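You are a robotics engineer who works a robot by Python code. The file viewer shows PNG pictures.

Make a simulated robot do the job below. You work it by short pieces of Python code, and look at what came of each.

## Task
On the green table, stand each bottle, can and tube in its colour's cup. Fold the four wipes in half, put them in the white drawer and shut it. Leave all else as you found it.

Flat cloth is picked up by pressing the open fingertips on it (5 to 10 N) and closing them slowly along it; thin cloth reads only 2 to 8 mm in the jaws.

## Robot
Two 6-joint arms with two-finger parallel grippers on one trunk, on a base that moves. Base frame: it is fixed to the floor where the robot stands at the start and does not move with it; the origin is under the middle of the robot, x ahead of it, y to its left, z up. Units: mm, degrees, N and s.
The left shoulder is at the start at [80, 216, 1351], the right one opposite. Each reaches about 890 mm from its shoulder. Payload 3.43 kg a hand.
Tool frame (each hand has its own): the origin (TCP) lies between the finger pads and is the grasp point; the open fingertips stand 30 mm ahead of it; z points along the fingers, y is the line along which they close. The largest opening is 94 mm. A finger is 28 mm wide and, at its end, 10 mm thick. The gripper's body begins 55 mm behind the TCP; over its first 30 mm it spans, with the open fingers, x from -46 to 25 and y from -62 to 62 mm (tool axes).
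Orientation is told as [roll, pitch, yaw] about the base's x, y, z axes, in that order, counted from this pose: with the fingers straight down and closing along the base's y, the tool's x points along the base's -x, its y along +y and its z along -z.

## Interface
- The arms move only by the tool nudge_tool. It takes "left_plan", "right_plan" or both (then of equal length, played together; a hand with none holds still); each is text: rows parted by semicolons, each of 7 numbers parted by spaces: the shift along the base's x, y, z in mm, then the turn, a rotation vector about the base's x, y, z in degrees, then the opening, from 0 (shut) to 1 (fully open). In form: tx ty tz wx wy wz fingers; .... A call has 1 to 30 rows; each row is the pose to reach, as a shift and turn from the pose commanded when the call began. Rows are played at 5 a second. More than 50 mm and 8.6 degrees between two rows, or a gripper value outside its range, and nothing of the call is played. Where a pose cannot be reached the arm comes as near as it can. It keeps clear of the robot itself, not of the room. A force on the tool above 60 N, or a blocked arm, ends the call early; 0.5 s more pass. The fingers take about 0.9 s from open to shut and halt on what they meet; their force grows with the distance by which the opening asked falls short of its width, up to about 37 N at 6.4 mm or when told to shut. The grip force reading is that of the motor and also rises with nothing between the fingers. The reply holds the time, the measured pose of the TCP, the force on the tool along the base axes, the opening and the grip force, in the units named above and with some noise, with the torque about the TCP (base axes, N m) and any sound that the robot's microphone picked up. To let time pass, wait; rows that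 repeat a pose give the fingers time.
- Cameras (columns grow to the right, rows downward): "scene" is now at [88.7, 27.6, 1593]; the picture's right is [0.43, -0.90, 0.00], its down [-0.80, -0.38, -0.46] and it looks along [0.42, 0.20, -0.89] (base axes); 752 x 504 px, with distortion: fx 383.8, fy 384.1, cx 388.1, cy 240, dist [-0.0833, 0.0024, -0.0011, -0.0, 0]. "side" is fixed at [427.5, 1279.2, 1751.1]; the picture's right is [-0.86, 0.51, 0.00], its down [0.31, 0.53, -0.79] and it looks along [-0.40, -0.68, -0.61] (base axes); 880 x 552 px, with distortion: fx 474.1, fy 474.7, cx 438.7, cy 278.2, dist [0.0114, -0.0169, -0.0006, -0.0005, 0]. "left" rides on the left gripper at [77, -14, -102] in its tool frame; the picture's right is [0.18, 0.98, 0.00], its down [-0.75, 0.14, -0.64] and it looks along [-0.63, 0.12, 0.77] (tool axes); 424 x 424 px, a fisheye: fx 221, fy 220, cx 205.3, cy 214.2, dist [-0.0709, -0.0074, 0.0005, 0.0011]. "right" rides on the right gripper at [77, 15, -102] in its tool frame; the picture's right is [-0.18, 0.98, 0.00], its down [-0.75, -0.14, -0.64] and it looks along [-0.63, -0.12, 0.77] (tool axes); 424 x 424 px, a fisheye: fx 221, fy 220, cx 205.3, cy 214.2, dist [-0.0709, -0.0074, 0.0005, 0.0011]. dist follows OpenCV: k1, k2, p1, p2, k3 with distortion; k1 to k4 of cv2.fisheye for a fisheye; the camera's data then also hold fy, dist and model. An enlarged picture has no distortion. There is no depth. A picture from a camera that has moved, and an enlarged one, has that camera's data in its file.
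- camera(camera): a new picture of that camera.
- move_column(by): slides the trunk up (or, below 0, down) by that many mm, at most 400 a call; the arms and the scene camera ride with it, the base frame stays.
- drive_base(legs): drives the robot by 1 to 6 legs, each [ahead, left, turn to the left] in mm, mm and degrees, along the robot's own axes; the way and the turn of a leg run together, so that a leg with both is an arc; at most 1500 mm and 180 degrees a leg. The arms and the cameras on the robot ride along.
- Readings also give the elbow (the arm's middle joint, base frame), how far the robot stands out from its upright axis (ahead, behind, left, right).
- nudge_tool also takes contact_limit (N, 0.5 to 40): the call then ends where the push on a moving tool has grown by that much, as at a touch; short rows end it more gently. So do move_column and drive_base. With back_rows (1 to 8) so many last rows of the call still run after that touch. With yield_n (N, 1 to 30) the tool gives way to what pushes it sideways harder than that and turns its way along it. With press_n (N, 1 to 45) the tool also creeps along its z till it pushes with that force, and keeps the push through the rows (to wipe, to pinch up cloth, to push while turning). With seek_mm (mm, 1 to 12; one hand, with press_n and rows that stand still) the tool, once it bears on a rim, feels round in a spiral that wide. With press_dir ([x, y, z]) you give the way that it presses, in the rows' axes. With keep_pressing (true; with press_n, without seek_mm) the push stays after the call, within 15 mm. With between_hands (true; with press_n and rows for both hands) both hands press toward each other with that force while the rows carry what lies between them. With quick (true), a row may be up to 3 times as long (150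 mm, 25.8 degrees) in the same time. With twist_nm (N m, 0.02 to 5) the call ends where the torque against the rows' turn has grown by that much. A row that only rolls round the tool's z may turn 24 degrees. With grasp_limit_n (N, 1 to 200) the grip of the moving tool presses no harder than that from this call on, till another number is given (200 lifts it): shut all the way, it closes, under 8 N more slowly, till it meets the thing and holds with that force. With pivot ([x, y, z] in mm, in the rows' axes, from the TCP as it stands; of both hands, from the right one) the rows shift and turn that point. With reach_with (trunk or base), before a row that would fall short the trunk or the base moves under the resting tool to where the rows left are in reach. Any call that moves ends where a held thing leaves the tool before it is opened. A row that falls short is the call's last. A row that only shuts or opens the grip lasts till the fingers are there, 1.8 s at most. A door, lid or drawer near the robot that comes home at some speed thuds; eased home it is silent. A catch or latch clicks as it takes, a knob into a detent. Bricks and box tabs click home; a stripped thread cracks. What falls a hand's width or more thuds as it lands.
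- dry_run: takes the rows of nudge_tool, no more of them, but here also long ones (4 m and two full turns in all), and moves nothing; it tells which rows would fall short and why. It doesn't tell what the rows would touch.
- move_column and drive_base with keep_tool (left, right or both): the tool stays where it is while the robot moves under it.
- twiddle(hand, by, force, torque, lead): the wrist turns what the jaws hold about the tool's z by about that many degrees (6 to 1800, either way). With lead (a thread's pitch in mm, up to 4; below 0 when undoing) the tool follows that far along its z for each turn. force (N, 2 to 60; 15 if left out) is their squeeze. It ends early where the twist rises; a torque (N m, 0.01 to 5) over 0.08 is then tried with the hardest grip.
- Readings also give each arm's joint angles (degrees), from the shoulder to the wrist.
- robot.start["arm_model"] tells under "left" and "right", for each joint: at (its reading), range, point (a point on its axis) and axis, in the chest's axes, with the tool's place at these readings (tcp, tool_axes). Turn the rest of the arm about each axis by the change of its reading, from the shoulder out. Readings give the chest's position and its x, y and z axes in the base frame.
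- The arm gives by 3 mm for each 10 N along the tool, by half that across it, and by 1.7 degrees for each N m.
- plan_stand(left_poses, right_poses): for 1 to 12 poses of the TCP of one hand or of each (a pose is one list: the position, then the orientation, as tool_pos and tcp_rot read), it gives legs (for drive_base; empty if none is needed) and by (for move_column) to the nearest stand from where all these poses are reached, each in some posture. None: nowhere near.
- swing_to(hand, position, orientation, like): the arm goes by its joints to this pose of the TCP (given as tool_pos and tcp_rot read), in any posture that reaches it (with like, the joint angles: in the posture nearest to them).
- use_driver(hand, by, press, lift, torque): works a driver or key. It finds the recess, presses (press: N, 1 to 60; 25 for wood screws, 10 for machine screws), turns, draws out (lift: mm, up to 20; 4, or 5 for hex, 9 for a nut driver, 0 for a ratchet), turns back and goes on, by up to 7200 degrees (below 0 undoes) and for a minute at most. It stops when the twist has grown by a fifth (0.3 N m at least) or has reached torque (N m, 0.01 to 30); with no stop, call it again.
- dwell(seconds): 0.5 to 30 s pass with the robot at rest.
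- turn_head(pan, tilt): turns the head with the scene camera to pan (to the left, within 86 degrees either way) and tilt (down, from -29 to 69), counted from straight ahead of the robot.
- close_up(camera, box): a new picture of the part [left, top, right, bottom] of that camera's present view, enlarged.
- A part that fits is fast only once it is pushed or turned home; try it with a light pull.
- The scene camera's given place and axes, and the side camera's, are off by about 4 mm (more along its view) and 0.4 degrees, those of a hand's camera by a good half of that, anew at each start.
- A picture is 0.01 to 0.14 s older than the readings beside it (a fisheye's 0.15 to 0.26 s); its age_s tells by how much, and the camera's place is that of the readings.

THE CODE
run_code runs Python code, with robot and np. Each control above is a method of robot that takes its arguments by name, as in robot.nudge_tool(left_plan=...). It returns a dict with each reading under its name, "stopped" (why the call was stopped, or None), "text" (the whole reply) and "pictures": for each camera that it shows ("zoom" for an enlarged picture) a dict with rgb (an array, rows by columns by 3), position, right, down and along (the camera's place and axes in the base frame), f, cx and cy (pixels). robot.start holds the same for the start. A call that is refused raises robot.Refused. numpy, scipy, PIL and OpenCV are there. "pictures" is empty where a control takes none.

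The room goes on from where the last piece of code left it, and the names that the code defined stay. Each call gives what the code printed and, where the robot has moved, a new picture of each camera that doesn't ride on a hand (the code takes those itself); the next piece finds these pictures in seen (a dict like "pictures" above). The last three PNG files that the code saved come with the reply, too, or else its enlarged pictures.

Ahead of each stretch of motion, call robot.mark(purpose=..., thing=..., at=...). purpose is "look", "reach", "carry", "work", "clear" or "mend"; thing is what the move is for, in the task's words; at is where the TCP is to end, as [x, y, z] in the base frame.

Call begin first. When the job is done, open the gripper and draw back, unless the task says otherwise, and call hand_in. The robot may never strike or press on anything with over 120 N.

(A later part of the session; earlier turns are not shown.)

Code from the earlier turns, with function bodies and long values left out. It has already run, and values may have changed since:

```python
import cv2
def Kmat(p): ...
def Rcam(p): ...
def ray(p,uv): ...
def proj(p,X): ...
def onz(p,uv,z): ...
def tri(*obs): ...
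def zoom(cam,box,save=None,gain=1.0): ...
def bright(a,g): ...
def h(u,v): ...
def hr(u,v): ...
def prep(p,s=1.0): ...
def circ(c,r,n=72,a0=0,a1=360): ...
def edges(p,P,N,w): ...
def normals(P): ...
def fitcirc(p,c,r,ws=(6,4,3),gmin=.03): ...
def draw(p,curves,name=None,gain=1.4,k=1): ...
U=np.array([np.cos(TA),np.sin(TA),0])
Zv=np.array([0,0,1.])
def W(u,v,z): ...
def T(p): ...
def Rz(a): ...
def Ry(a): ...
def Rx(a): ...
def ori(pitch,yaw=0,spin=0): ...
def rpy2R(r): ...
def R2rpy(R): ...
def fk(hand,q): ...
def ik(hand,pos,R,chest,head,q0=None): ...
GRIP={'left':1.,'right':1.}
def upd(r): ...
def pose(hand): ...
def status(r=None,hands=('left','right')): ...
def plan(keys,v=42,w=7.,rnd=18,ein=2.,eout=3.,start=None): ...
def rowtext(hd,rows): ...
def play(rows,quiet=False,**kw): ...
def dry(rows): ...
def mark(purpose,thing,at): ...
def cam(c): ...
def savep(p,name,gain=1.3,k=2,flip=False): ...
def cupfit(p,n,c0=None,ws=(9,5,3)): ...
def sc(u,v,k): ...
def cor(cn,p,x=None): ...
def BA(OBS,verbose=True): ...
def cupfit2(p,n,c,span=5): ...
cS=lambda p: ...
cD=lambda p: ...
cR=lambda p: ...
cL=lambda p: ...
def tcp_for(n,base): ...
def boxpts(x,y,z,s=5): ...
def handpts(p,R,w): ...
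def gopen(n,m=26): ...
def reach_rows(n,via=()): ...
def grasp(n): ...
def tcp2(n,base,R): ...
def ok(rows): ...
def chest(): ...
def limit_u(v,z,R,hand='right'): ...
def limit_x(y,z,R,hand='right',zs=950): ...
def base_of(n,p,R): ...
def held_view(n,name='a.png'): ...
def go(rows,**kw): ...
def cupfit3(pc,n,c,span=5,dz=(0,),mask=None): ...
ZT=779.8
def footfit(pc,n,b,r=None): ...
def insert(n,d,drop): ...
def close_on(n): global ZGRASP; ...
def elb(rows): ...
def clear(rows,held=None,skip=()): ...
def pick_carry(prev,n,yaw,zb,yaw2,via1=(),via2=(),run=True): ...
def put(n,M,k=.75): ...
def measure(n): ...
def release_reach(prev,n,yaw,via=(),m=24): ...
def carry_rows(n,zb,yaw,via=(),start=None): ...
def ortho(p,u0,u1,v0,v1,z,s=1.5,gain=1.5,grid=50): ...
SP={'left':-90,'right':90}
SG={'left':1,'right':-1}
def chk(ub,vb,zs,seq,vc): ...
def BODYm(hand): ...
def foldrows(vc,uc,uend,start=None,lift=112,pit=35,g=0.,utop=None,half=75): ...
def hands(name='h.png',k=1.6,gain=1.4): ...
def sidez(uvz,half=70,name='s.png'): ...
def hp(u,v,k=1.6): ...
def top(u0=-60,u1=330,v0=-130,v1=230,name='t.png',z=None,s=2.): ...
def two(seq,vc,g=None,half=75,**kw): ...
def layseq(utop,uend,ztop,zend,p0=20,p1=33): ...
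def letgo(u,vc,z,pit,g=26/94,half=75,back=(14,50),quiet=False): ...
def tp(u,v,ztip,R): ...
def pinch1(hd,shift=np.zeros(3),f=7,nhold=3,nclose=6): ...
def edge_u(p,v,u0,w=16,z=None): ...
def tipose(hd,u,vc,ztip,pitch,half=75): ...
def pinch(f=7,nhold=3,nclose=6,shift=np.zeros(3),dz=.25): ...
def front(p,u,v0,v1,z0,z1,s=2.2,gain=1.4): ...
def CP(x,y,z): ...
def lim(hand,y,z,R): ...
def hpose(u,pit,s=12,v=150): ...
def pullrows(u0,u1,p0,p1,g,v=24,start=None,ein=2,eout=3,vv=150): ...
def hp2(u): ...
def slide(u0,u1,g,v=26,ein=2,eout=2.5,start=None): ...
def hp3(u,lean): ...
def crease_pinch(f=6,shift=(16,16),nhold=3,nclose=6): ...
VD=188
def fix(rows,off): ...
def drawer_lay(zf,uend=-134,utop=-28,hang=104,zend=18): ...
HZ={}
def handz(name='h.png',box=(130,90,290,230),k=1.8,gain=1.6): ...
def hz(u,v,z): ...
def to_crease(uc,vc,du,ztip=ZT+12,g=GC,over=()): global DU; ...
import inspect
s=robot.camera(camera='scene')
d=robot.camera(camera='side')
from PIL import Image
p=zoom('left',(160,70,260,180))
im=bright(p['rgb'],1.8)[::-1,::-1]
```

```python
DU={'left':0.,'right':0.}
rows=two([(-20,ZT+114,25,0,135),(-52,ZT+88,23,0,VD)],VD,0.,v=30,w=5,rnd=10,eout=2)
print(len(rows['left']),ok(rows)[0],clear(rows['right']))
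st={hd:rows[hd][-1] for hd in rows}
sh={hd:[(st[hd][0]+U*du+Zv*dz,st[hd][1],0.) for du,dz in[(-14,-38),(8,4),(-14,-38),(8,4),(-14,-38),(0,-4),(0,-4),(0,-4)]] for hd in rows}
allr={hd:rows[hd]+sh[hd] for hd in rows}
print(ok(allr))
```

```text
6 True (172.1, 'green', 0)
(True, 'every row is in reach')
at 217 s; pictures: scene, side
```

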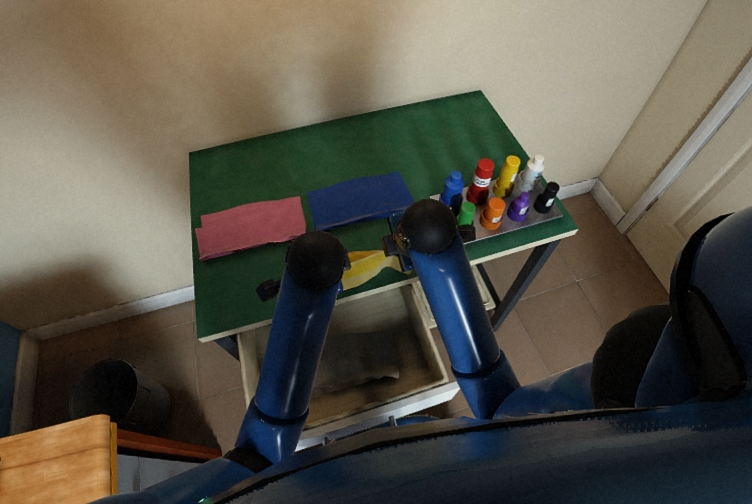

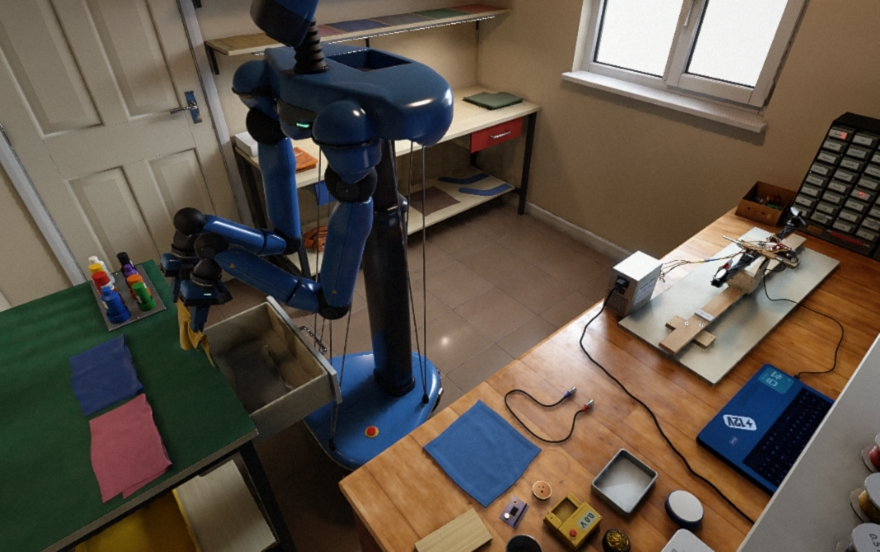

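```python
mark('carry','yellow wipe',W(-52,VD,ZT+115))
r=go(rows); print(r['stopped'],[(hd,T(pose(hd)[0])) for hd in('left','right')])
sidez((-50,250,ZT+30),35); hands('h.png',k=2,gain=1.6)
```

```text
t 218.5 stopped: None chest [-448.   177.7 1285.8]
  left uvz [-63.9 263.2 895.5] rot [22.9, 0.1, -80.5] F [1.0, -1.1, 0.4] w 2.2 gf 37.0 q [-30.3, -8.3, 0.0, 135.5, -12.0, -106.8, -65.1]
  right uvz [-63.7 112.6 894.6] rot [-23.1, 0.4, 99.0] F [0.6, 2.8, -0.2] w 6.2 gf 12.2 q [-34.2, -6.7, 0.0, 133.7, -13.7, -107.4, -62.1]
None [('left', array([-63.9, 263.2, 895.5])), ('right', array([-63.7, 112.6, 894.6]))]
at 220 s; pictures: scene, side, s.png, h.png
```

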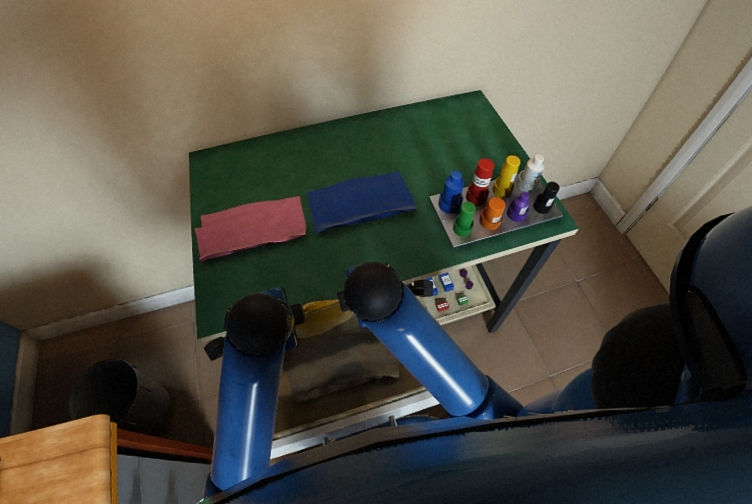

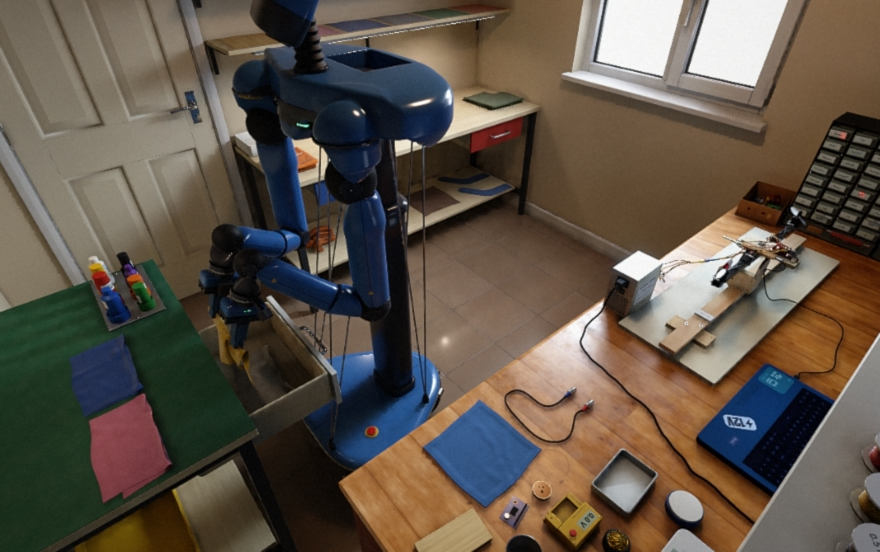

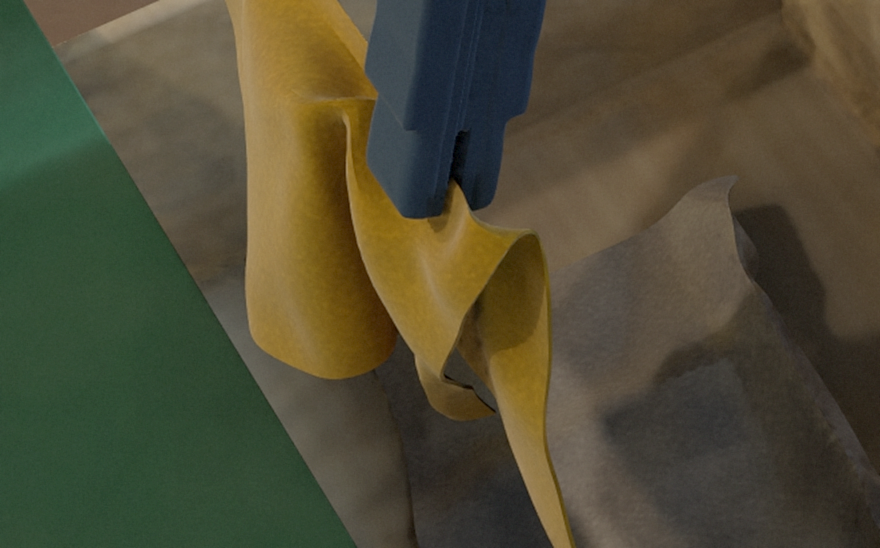

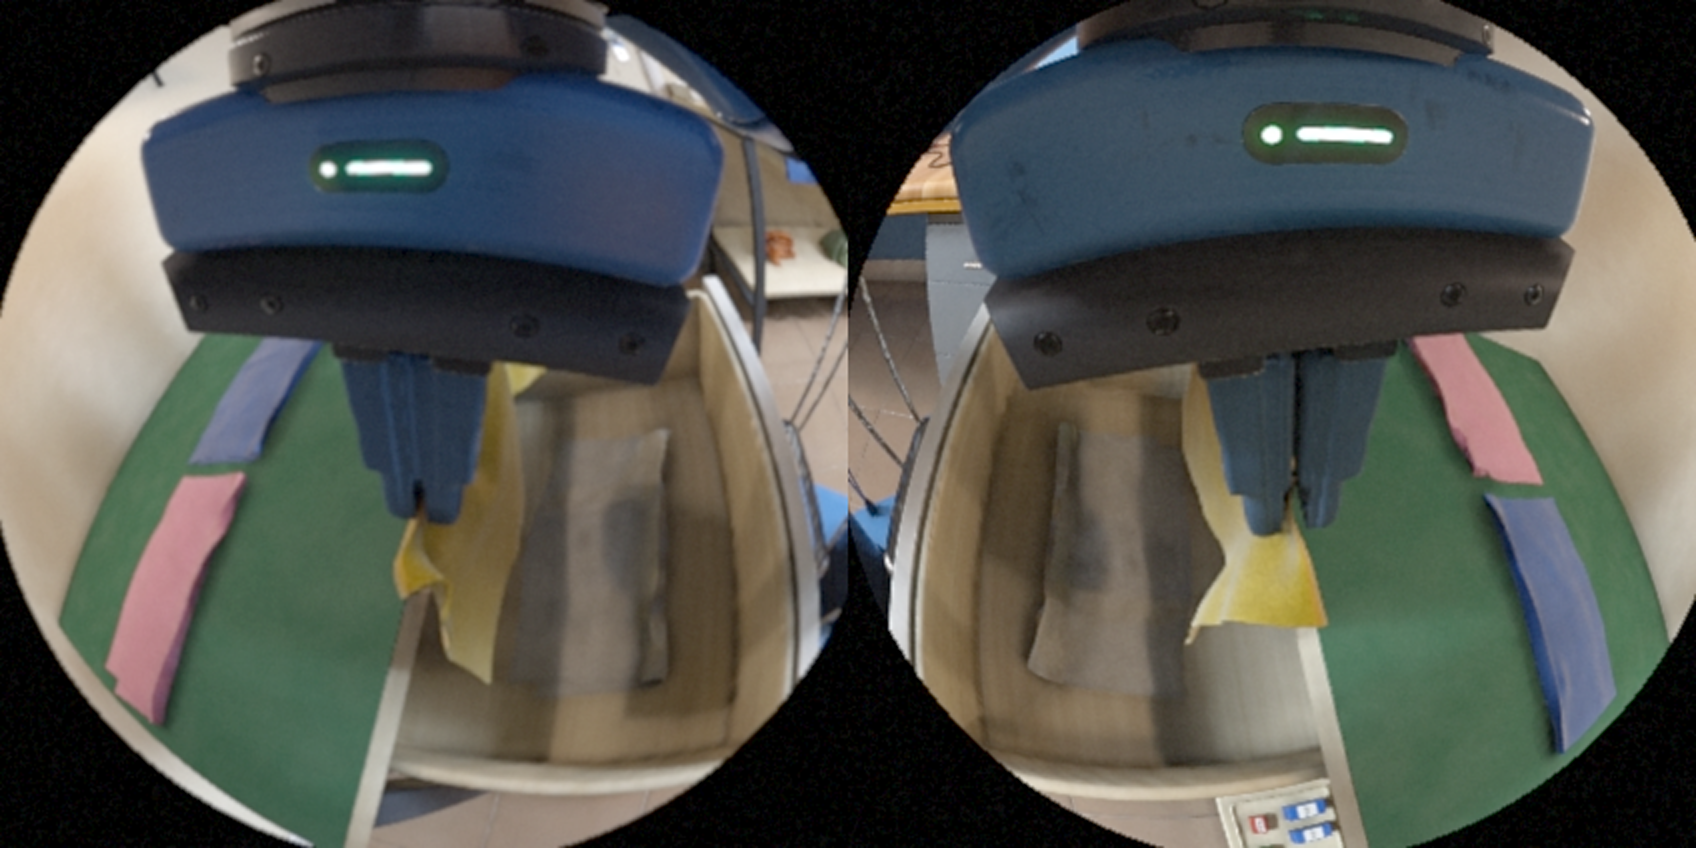

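```python
mark('mend','yellow wipe',W(-62,VD,ZT+110))
st={hd:pose(hd) for hd in('left','right')}
sh={hd:[(st[hd][0]+U*du+Zv*dz,st[hd][1],0.) for du,dz in[(-30,-35),(-30,-35),(10,8),(-35,-40),(8,6),(-20,-30),(0,-20),(0,-20)]] for hd in st}
print(ok(sh))
r=go(sh,quick=True)
sidez((-50,250,ZT+10),40); hands('h.png',k=2,gain=1.6)
```

```text
(True, 'every row is in reach')
t 222.8 stopped: None chest [-447.7  177.9 1285.8]
  left uvz [-63.4 262.8 875.5] rot [22.9, 0.1, -80.5] F [0.1, -0.2, 0.3] w 2.2 gf 36.8 q [-30.4, -10.0, 0.0, 133.0, -11.9, -102.8, -64.1]
  right uvz [-63.4 112.7 874.9] rot [-22.9, 0.1, 99.1] F [0.2, 0.6, -1.3] w 6.2 gf 11.7 q [-33.9, -8.3, 0.0, 131.3, -13.1, -103.5, -61.2]
at 224 s; pictures: scene, side, s.png, h.png
```

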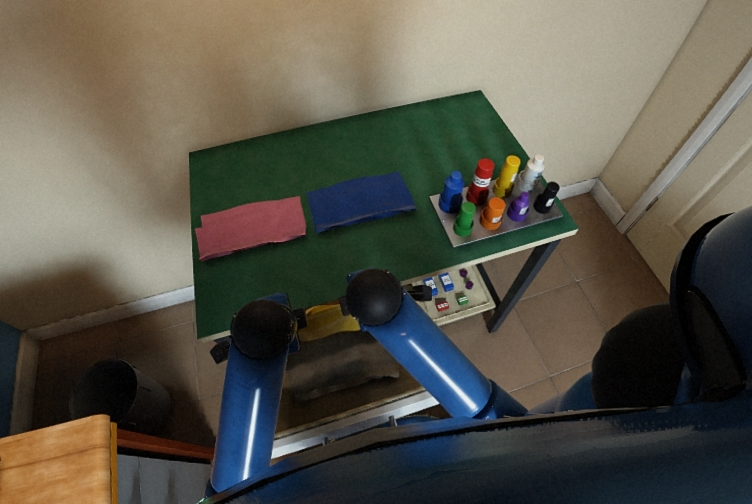

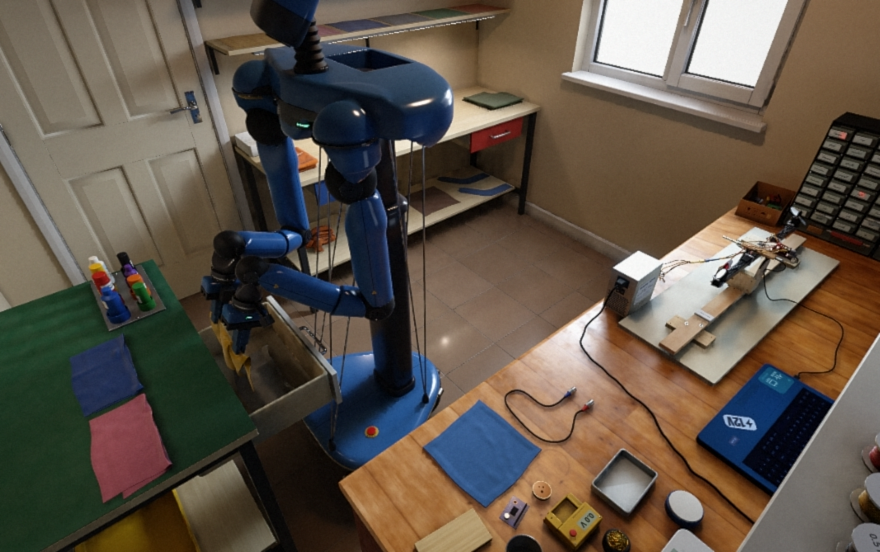

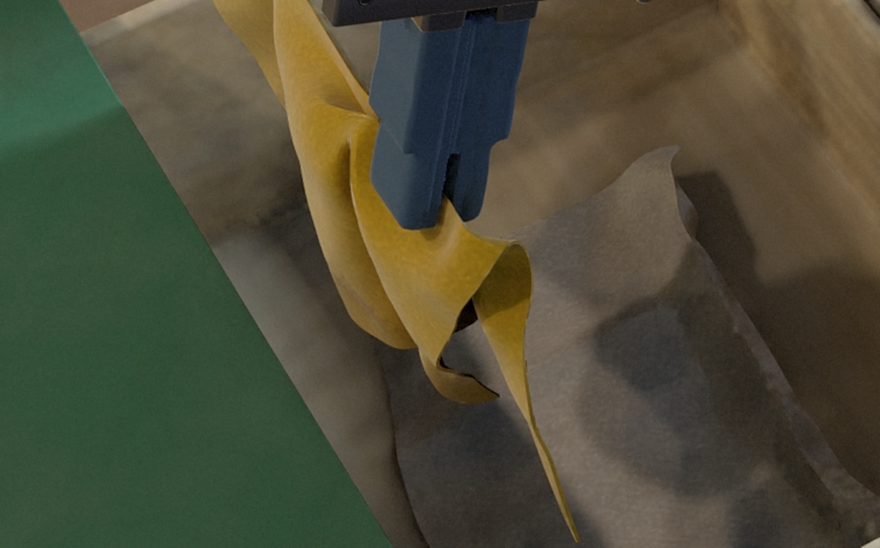

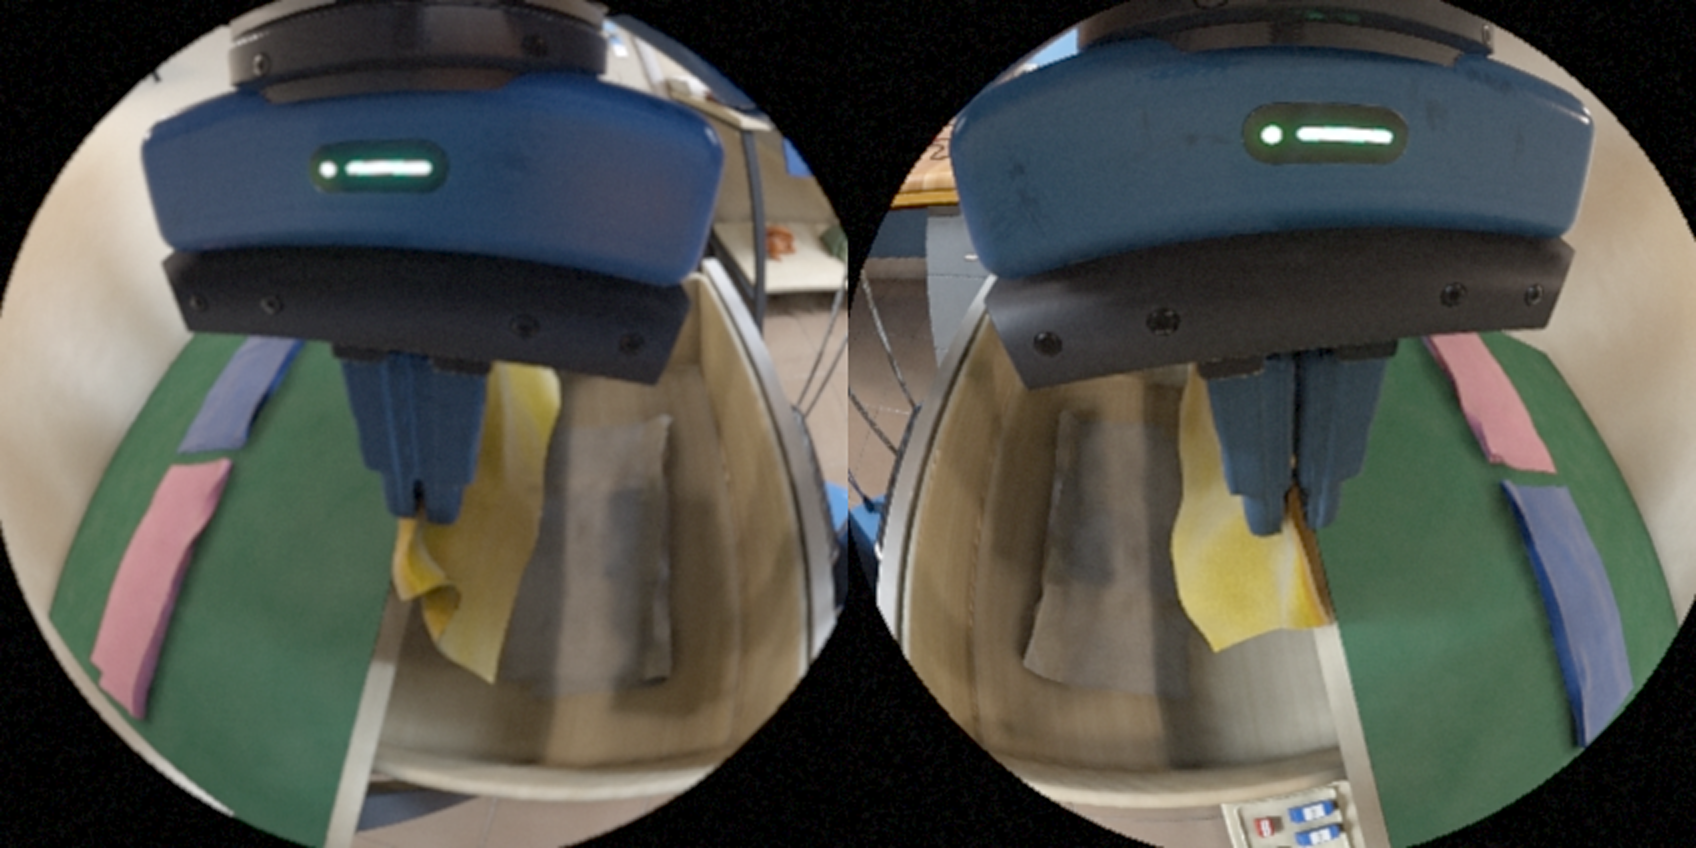

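```python
PS=sidez((-50,215,ZT),55)
handz('h.png',box=(130,40,290,200),k=2,gain=1.8)
PC=zoom('scene',(280,285,400,365),'z.png',2.0)
```

```text
at 224 s; pictures: s.png, h.png, z.png
```

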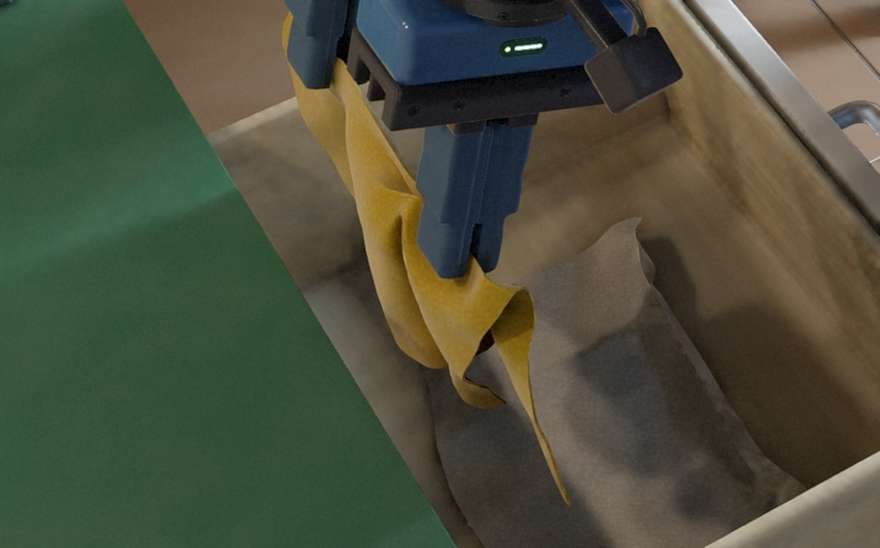

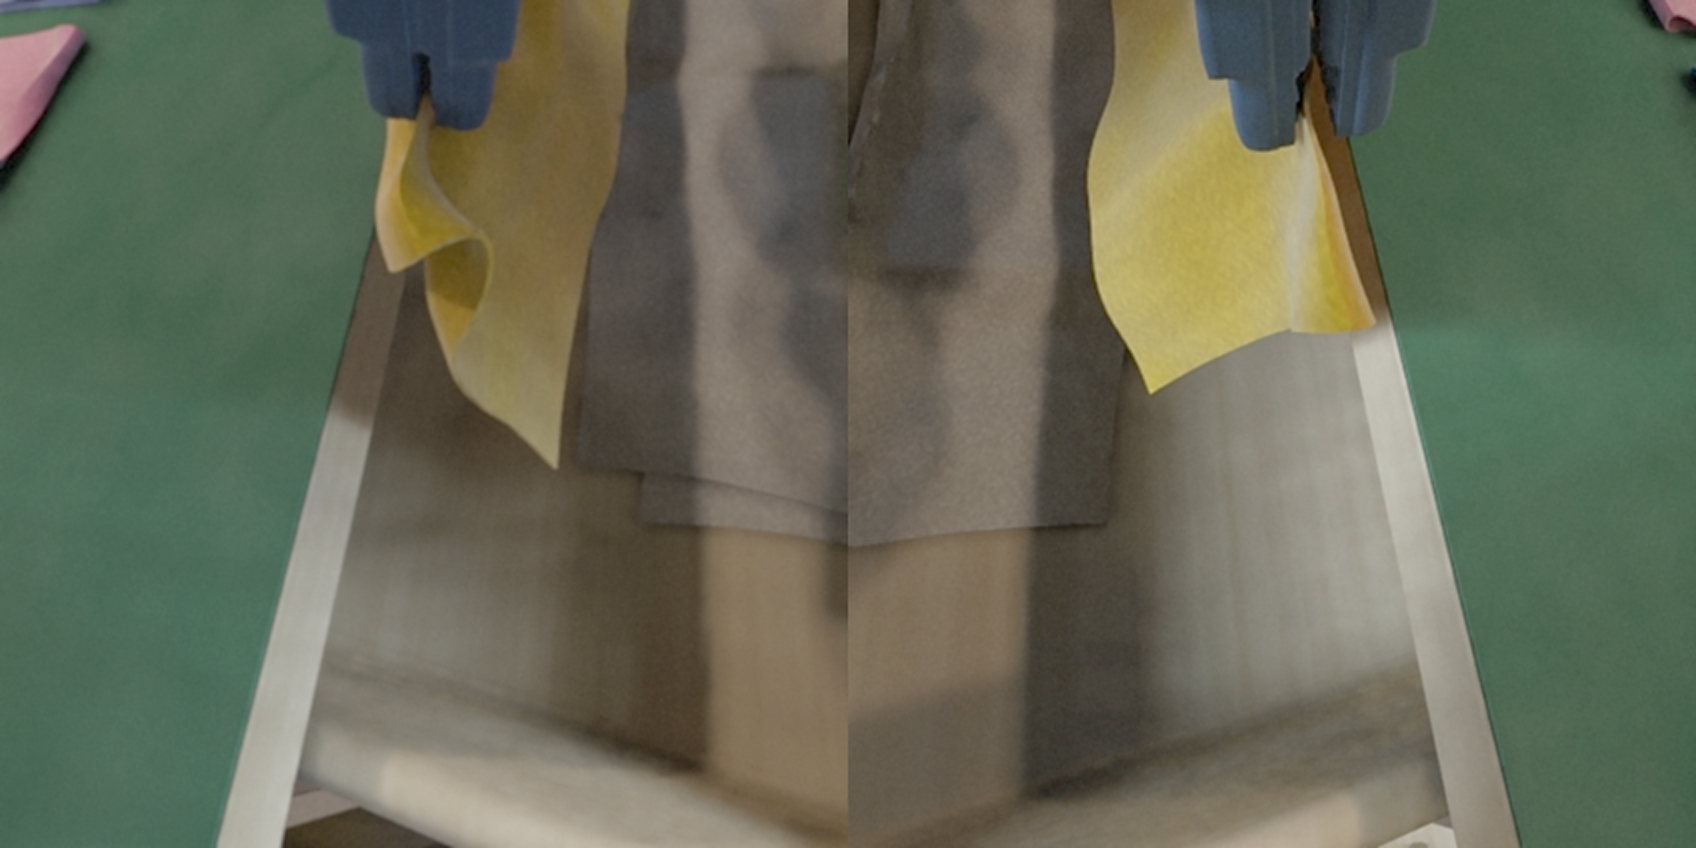

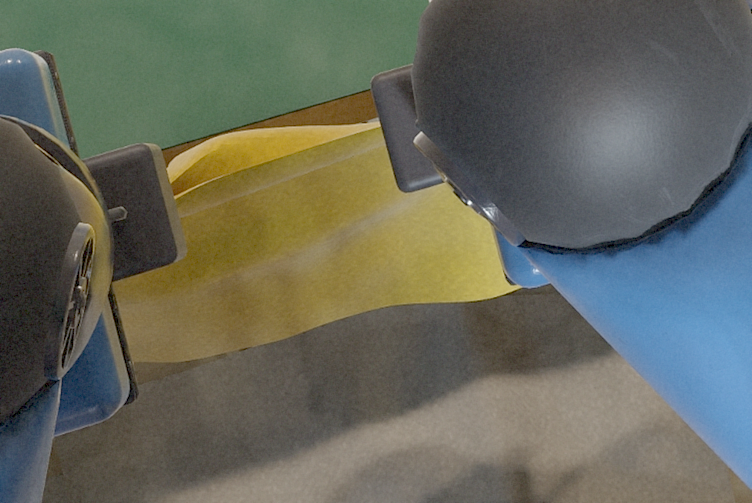

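```python
def hp(u,v):
    k=HZ['k']; s='left' if u<424*k else 'right'; u=u%(424*k); return HZ[s],(423-((u+.5)/k-.5),423-((v+.5)/k-.5))
D_=cD(PS)
for nm,a,b in[('nearL',(556,468),(569,505)),('creaseL',(482,233),(525,288)),('farbend',(392,272),(462,375))]:
    X,e=tri(hp(*a),(D_,b)); print(nm,T(X),e)
for z in(760,740,720,700): print(z,'farL',T(onz(D_,(505,404),z)),'bend',T(onz(D_,(462,375),z)),'nearR',T(onz(*hp(1151,393),z)),'wave',T(onz(D_,(440,368),z)))
for z in(850,830,810): print(z,'kink',T(onz(D_,(402,210),z)))
for hd in('left','right'): p,R=pose(hd); print(hd,T(p+30*R[:,2]))
```

```text
nearL [-51.3 319.6 744. ] [2.8 2.8]
creaseL [-67.8 299.5 851.8] [2. 2.]
farbend [-34.1 297.4 820.9] [1.9 1.9]
760 farL [-51.9 265.5 760. ] bend [-43.8 237.3 760. ] nearR [-62.2  74.  760. ] wave [-37.8 227.1 760. ]
740 farL [-54.9 245.6 740. ] bend [-46.6 216.8 740. ] nearR [-57.1  77.5 740. ] wave [-40.6 206.4 740. ]
720 farL [-57.9 225.6 720. ] bend [-49.5 196.3 720. ] nearR [-51.9  81.  720. ] wave [-43.3 185.7 720. ]
700 farL [-60.9 205.7 700. ] bend [-52.3 175.8 700. ] nearR [-46.8  84.5 700. ] wave [-46. 165. 700.]
850 kink [-46.6 223.  850. ]
830 kink [-49.7 200.1 830. ]
810 kink [-52.9 177.2 810. ]
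left [-51.7 262.9 847.9]
right [-51.7 112.6 847.3]
at 224 s; pictures: none, as the robot has not moved
```

```python
DU={'left':0.,'right':0.}
seq=[(-38,ZT+112,27),(0,ZT+142,32),(110,ZT+144,31),(142,ZT+136,28)]
rows=two(seq,VD,0.,v=36,w=5,rnd=12,eout=1)
print(len(rows['left']),ok(rows))
st={hd:rows[hd][-1] for hd in rows}
rows2=two([(136,ZT+124,26)]+layseq(130,30,ZT+112,ZT+16,24,9),VD,0.,v=18,w=4,rnd=6,start=st,ein=1)
print(len(rows2['left']))
allr={hd:rows[hd]+rows2[hd] for hd in rows}
print(ok(allr),[tuple(int(x) for x in T(a+30*b[:,2])) for a,b,c in allr['right']])
```

```text
9 (True, 'every row is in reach')
12
(True, 'every row is in reach') [(-49, 112, 855), (-41, 112, 879), (-22, 112, 903), (4, 112, 919), (34, 113, 922), (65, 112, 922), (96, 112, 923), (126, 113, 919), (142, 112, 915), (137, 112, 907), (125, 112, 895), (111, 113, 885), (96, 112, 876), (81, 112, 868), (67, 113, 858), (54, 113, 847), (43, 113, 835), (35, 113, 820), (31, 113, 807), (30, 112, 798), (30, 112, 795)]
at 224 s; pictures: scene, side
```

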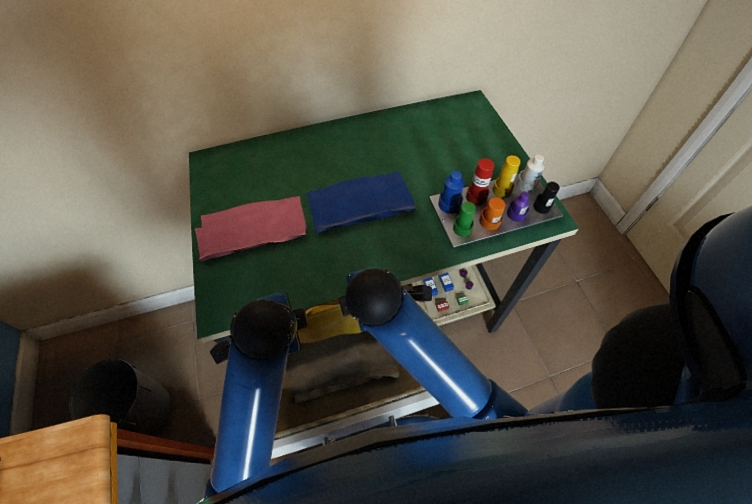

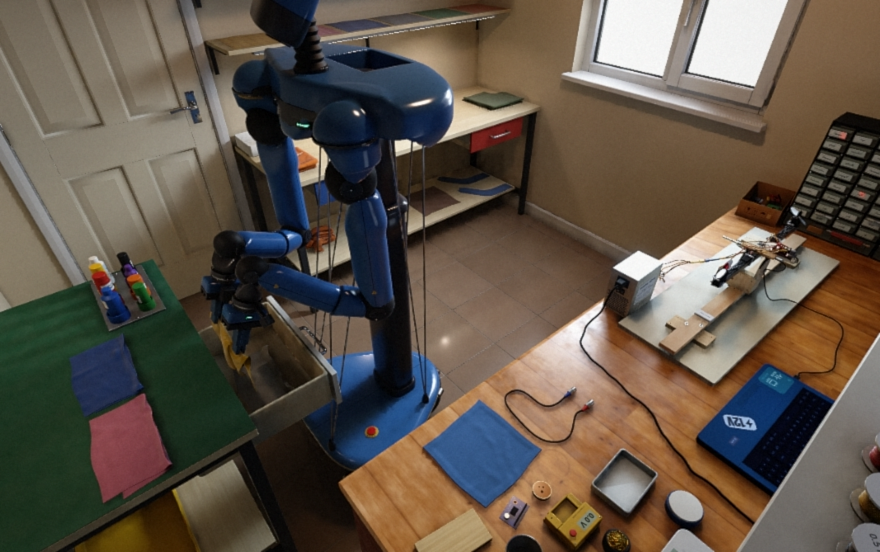

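```python
mark('mend','yellow wipe',W(120,VD,ZT+140))
seq=[(-44,ZT+122,28),(-5,ZT+145,32),(110,ZT+145,31),(146,ZT+138,28),(140,ZT+118,25),(122,ZT+104,23)]
rows=two(seq,VD,0.,v=32,w=5,rnd=9,eout=3)
r=go(rows)
PS=sidez((130,240,ZT+50),50); hands('h.png',k=2,gain=1.5)
```

```text
t 227.6 stopped: None chest [-447.8  177.9 1285.8]
  left uvz [109.2 263.1 912.3] rot [23.0, -0.1, -80.8] F [0.0, -0.2, -0.6] w 2.2 gf 37.1 q [-18.1, 16.3, 0.0, 109.0, -7.1, -103.1, -74.8]
  right uvz [109.8 113.6 912. ] rot [-23.2, 0.1, 99.3] F [0.0, 1.2, -2.0] w 2.2 gf 37.4 q [-20.9, 17.2, 0.0, 107.4, -8.3, -102.7, -72.5]
at 228 s; pictures: scene, side, s.png, h.png
```

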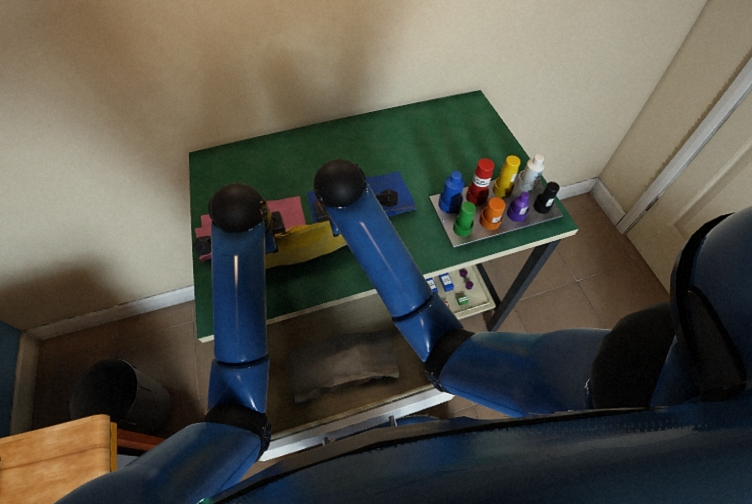

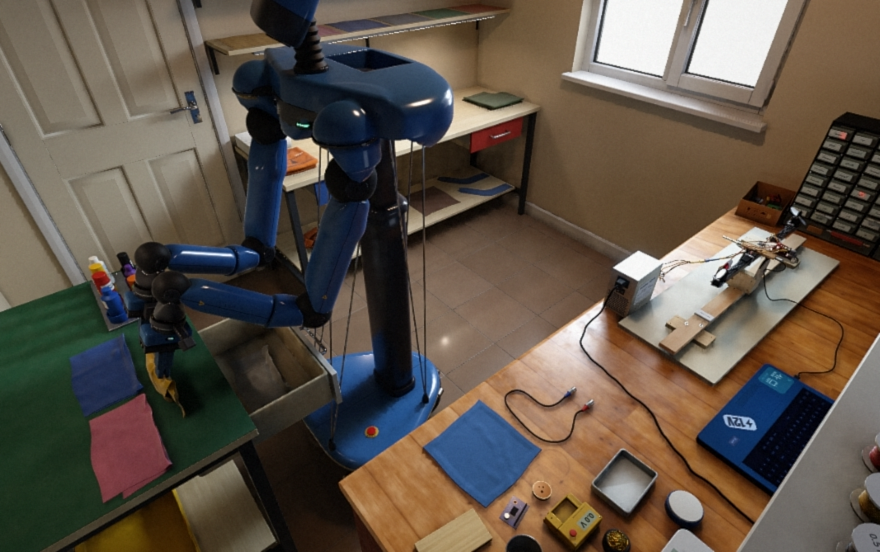

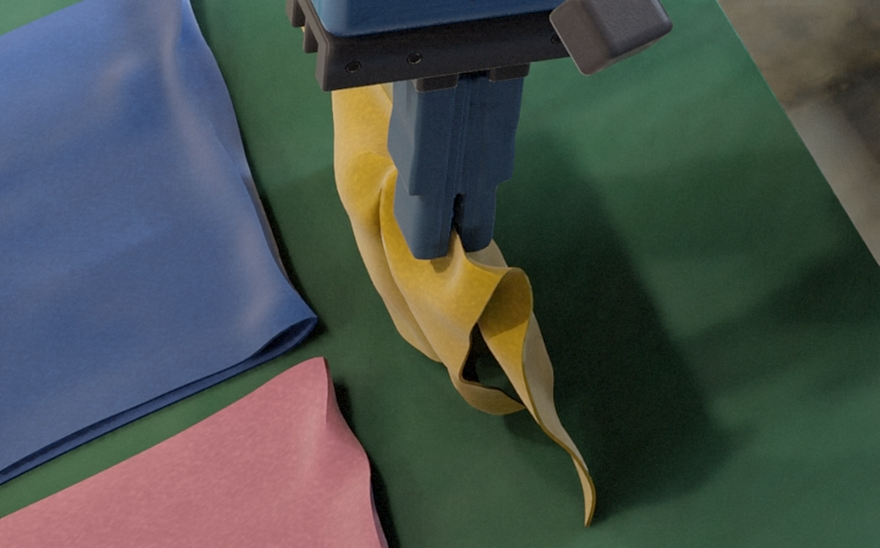

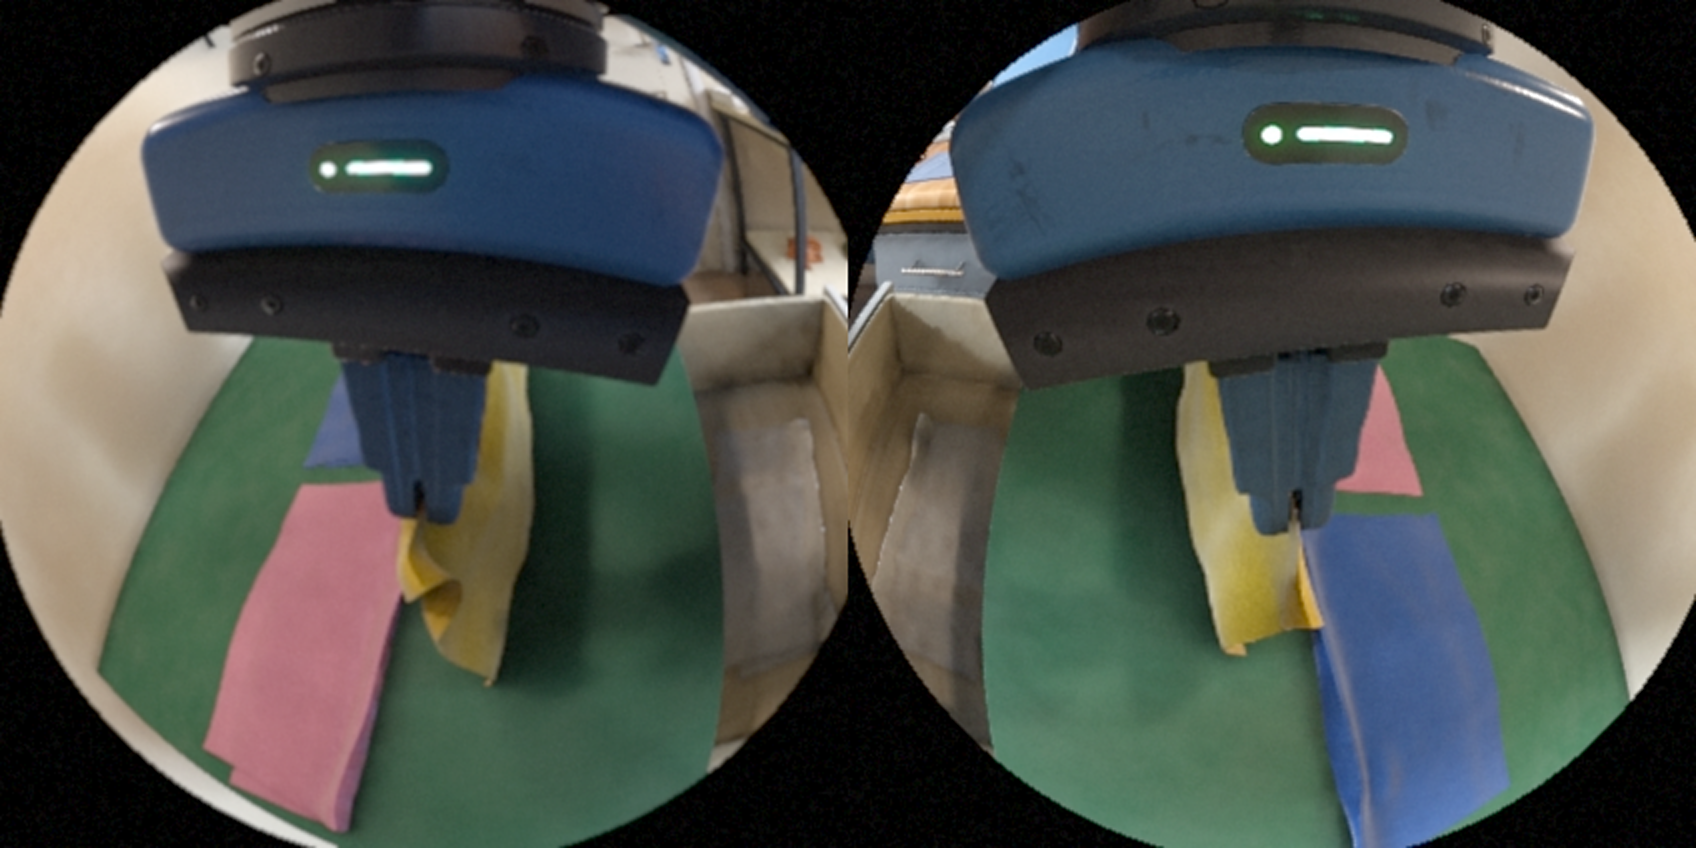

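```python
mark('mend','yellow wipe',W(25,VD,ZT+46))
seq=[(92,ZT+99,22),(68,ZT+84,20),(46,ZT+60,16),(33,ZT+36,11),(30,ZT+18,7)]
rows=two(seq,VD,0.,v=16,w=4,rnd=6,eout=2)
r=go(rows)
PS=sidez((80,230,ZT+20),50); hands('h.png',k=2,gain=1.5); p=top(-40,200,30,350,s=2.6)
```

```text
t 230.5 stopped: None chest [-448.   177.9 1285.8]
  left uvz [ 25.9 263.8 827.2] rot [7.3, 0.3, -80.8] F [0.6, 0.4, 0.7] w 2.2 gf 37.1 q [-19.6, 7.9, 0.0, 106.7, -2.8, -107.9, -71.5]
  right uvz [ 26.1 112.8 827.9] rot [-6.7, 0.1, 99.3] F [0.8, 1.9, 0.6] w 2.2 gf 37.3 q [-22.2, 9.3, 0.0, 105.1, -2.7, -108.2, -68.9]
at 230 s; pictures: scene, side, s.png, h.png, t.png
```

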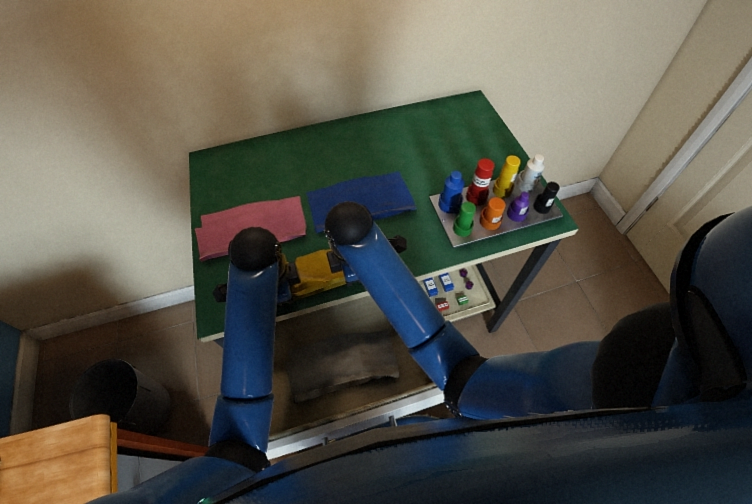

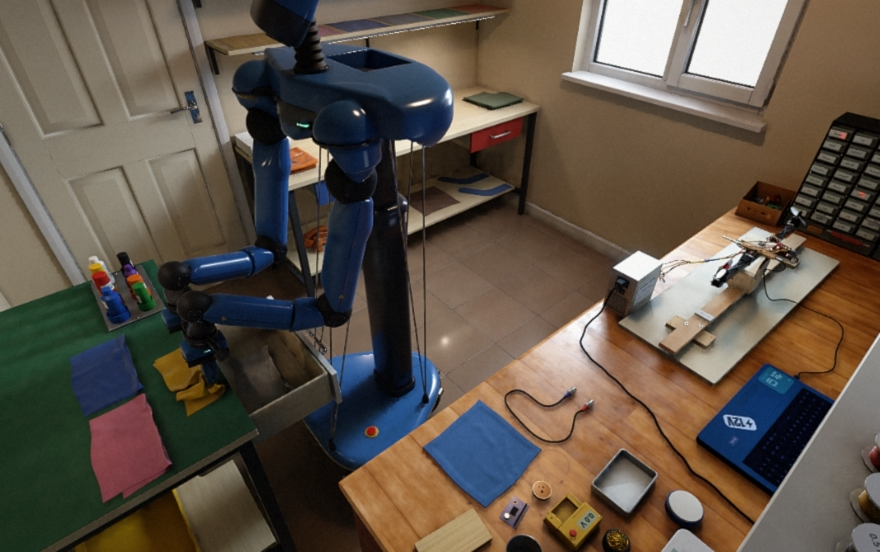

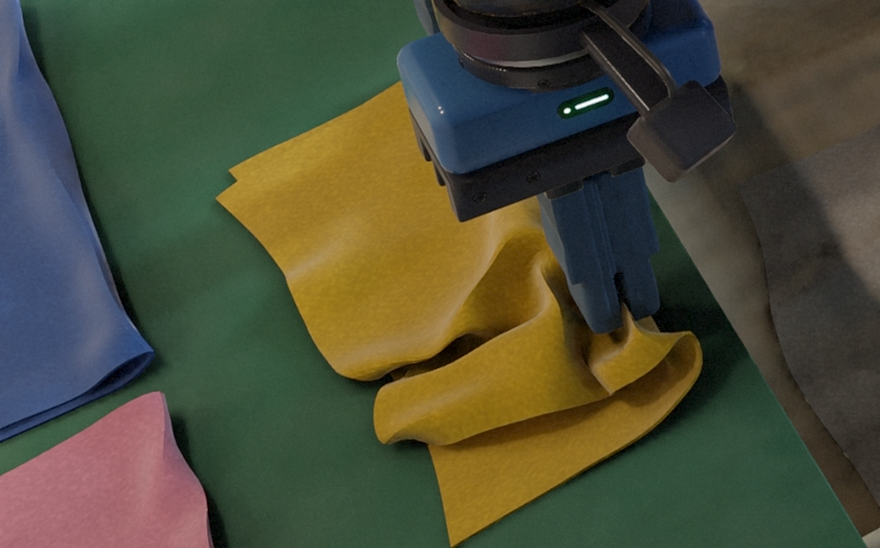

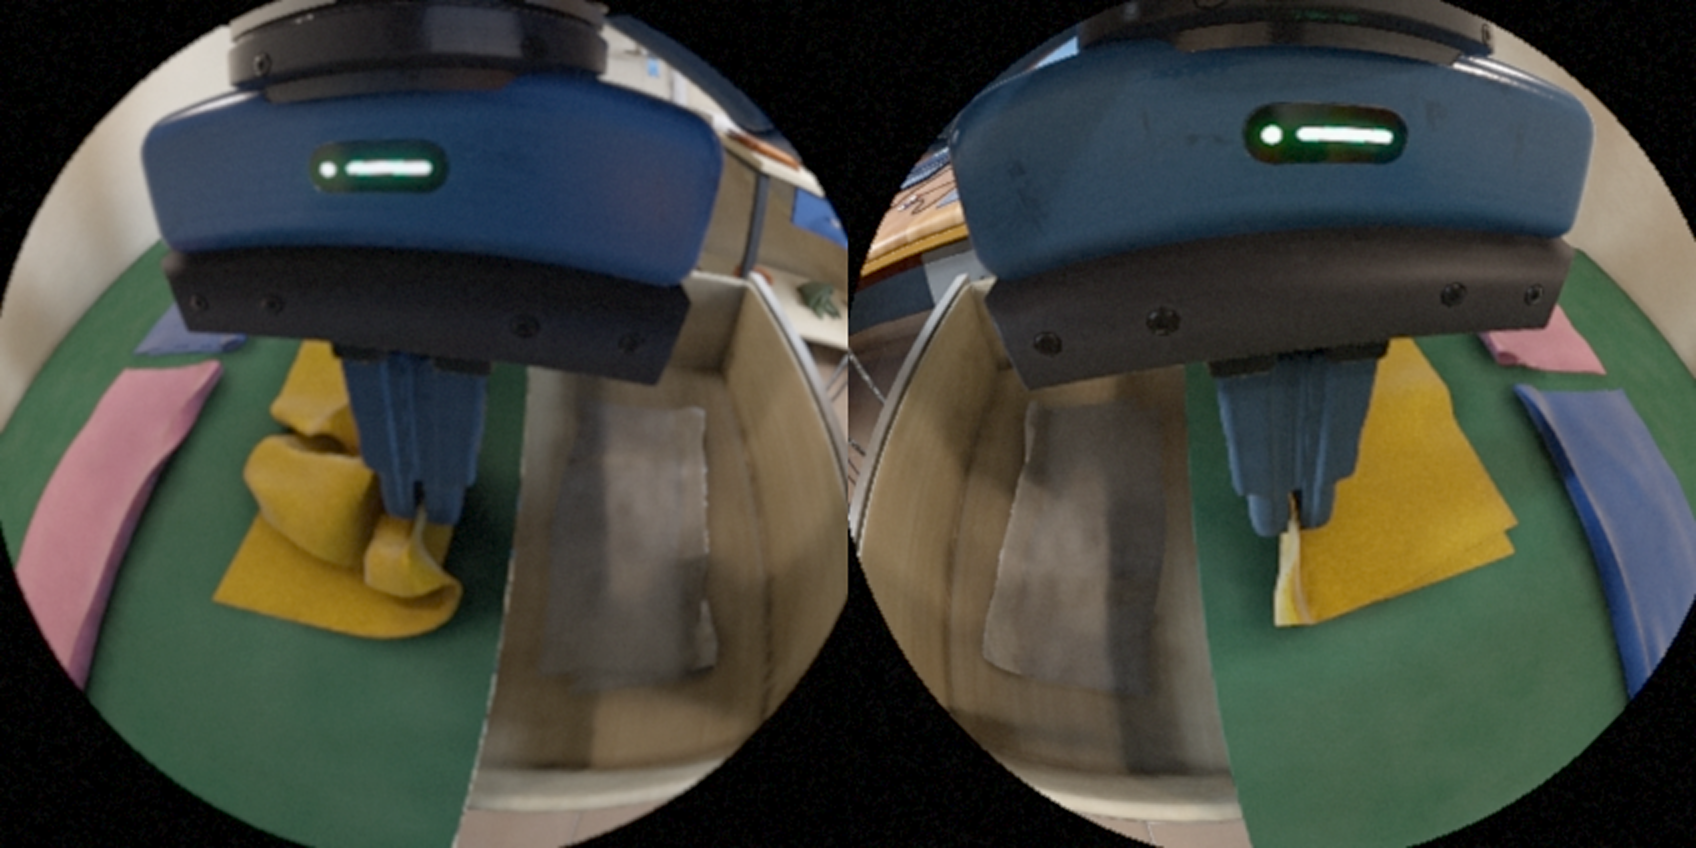

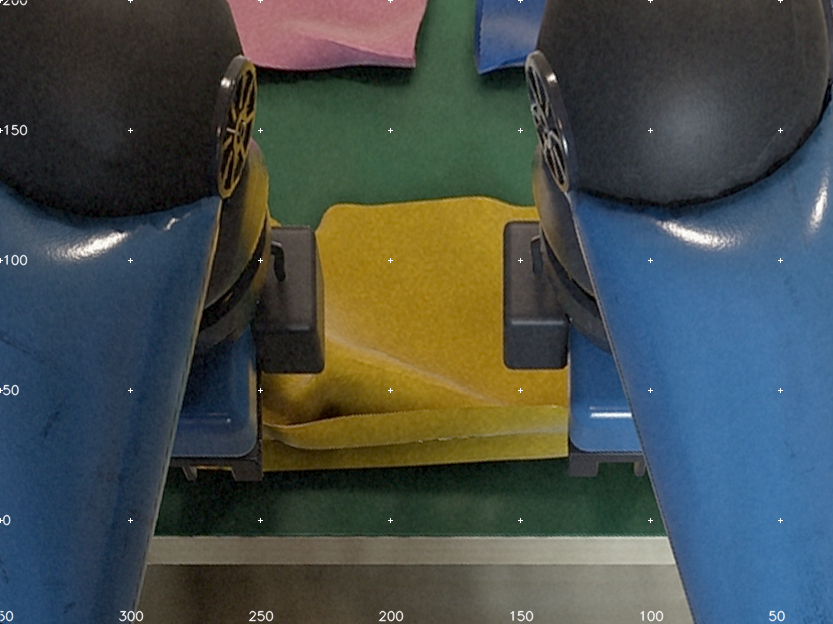

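```python
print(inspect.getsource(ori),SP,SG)
print([ (j['range']) for j in robot.start['arm_model']['left']['joints']] if 'joints' in robot.start['arm_model']['left'] else robot.start['arm_model']['left'])
p,R=pose('left')
def tp(u,v,z,pitch,spin):
    R=ori(pitch,0,spin); return W(u,v,z)-30*R[:,2],R
rows={'left':[(p,R,14/94),(p+Zv*2,R,28/94)]}
r2=plan({'left':[tp(32,264,ZT+42,11,SP['left'])+(36/94,),tp(72,262,ZT+58,14,SP['left']/2)+(44/94,),tp(80,260,ZT+52,12,0)+(44/94,)]},v=30,w=8,rnd=8,start={'left':rows['left'][-1]})
rows['left']+=r2['left']; print(len(rows['left']),ok(rows))
```

```text
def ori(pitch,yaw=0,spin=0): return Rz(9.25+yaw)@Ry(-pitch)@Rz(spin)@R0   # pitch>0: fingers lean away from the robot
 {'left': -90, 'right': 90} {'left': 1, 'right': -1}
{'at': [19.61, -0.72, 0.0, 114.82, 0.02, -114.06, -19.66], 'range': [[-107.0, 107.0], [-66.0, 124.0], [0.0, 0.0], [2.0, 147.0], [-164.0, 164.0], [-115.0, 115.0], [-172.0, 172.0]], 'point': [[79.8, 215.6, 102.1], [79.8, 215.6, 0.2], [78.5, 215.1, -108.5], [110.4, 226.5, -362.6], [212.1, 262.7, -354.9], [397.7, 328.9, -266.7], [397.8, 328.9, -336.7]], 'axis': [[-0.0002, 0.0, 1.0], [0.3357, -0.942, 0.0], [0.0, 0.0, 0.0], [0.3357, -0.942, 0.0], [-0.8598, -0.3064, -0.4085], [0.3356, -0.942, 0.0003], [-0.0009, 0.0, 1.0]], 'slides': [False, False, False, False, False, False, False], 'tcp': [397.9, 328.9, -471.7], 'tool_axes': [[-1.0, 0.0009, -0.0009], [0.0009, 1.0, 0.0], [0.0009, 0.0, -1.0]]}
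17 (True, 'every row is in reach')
at 230 s; pictures: scene, side
```

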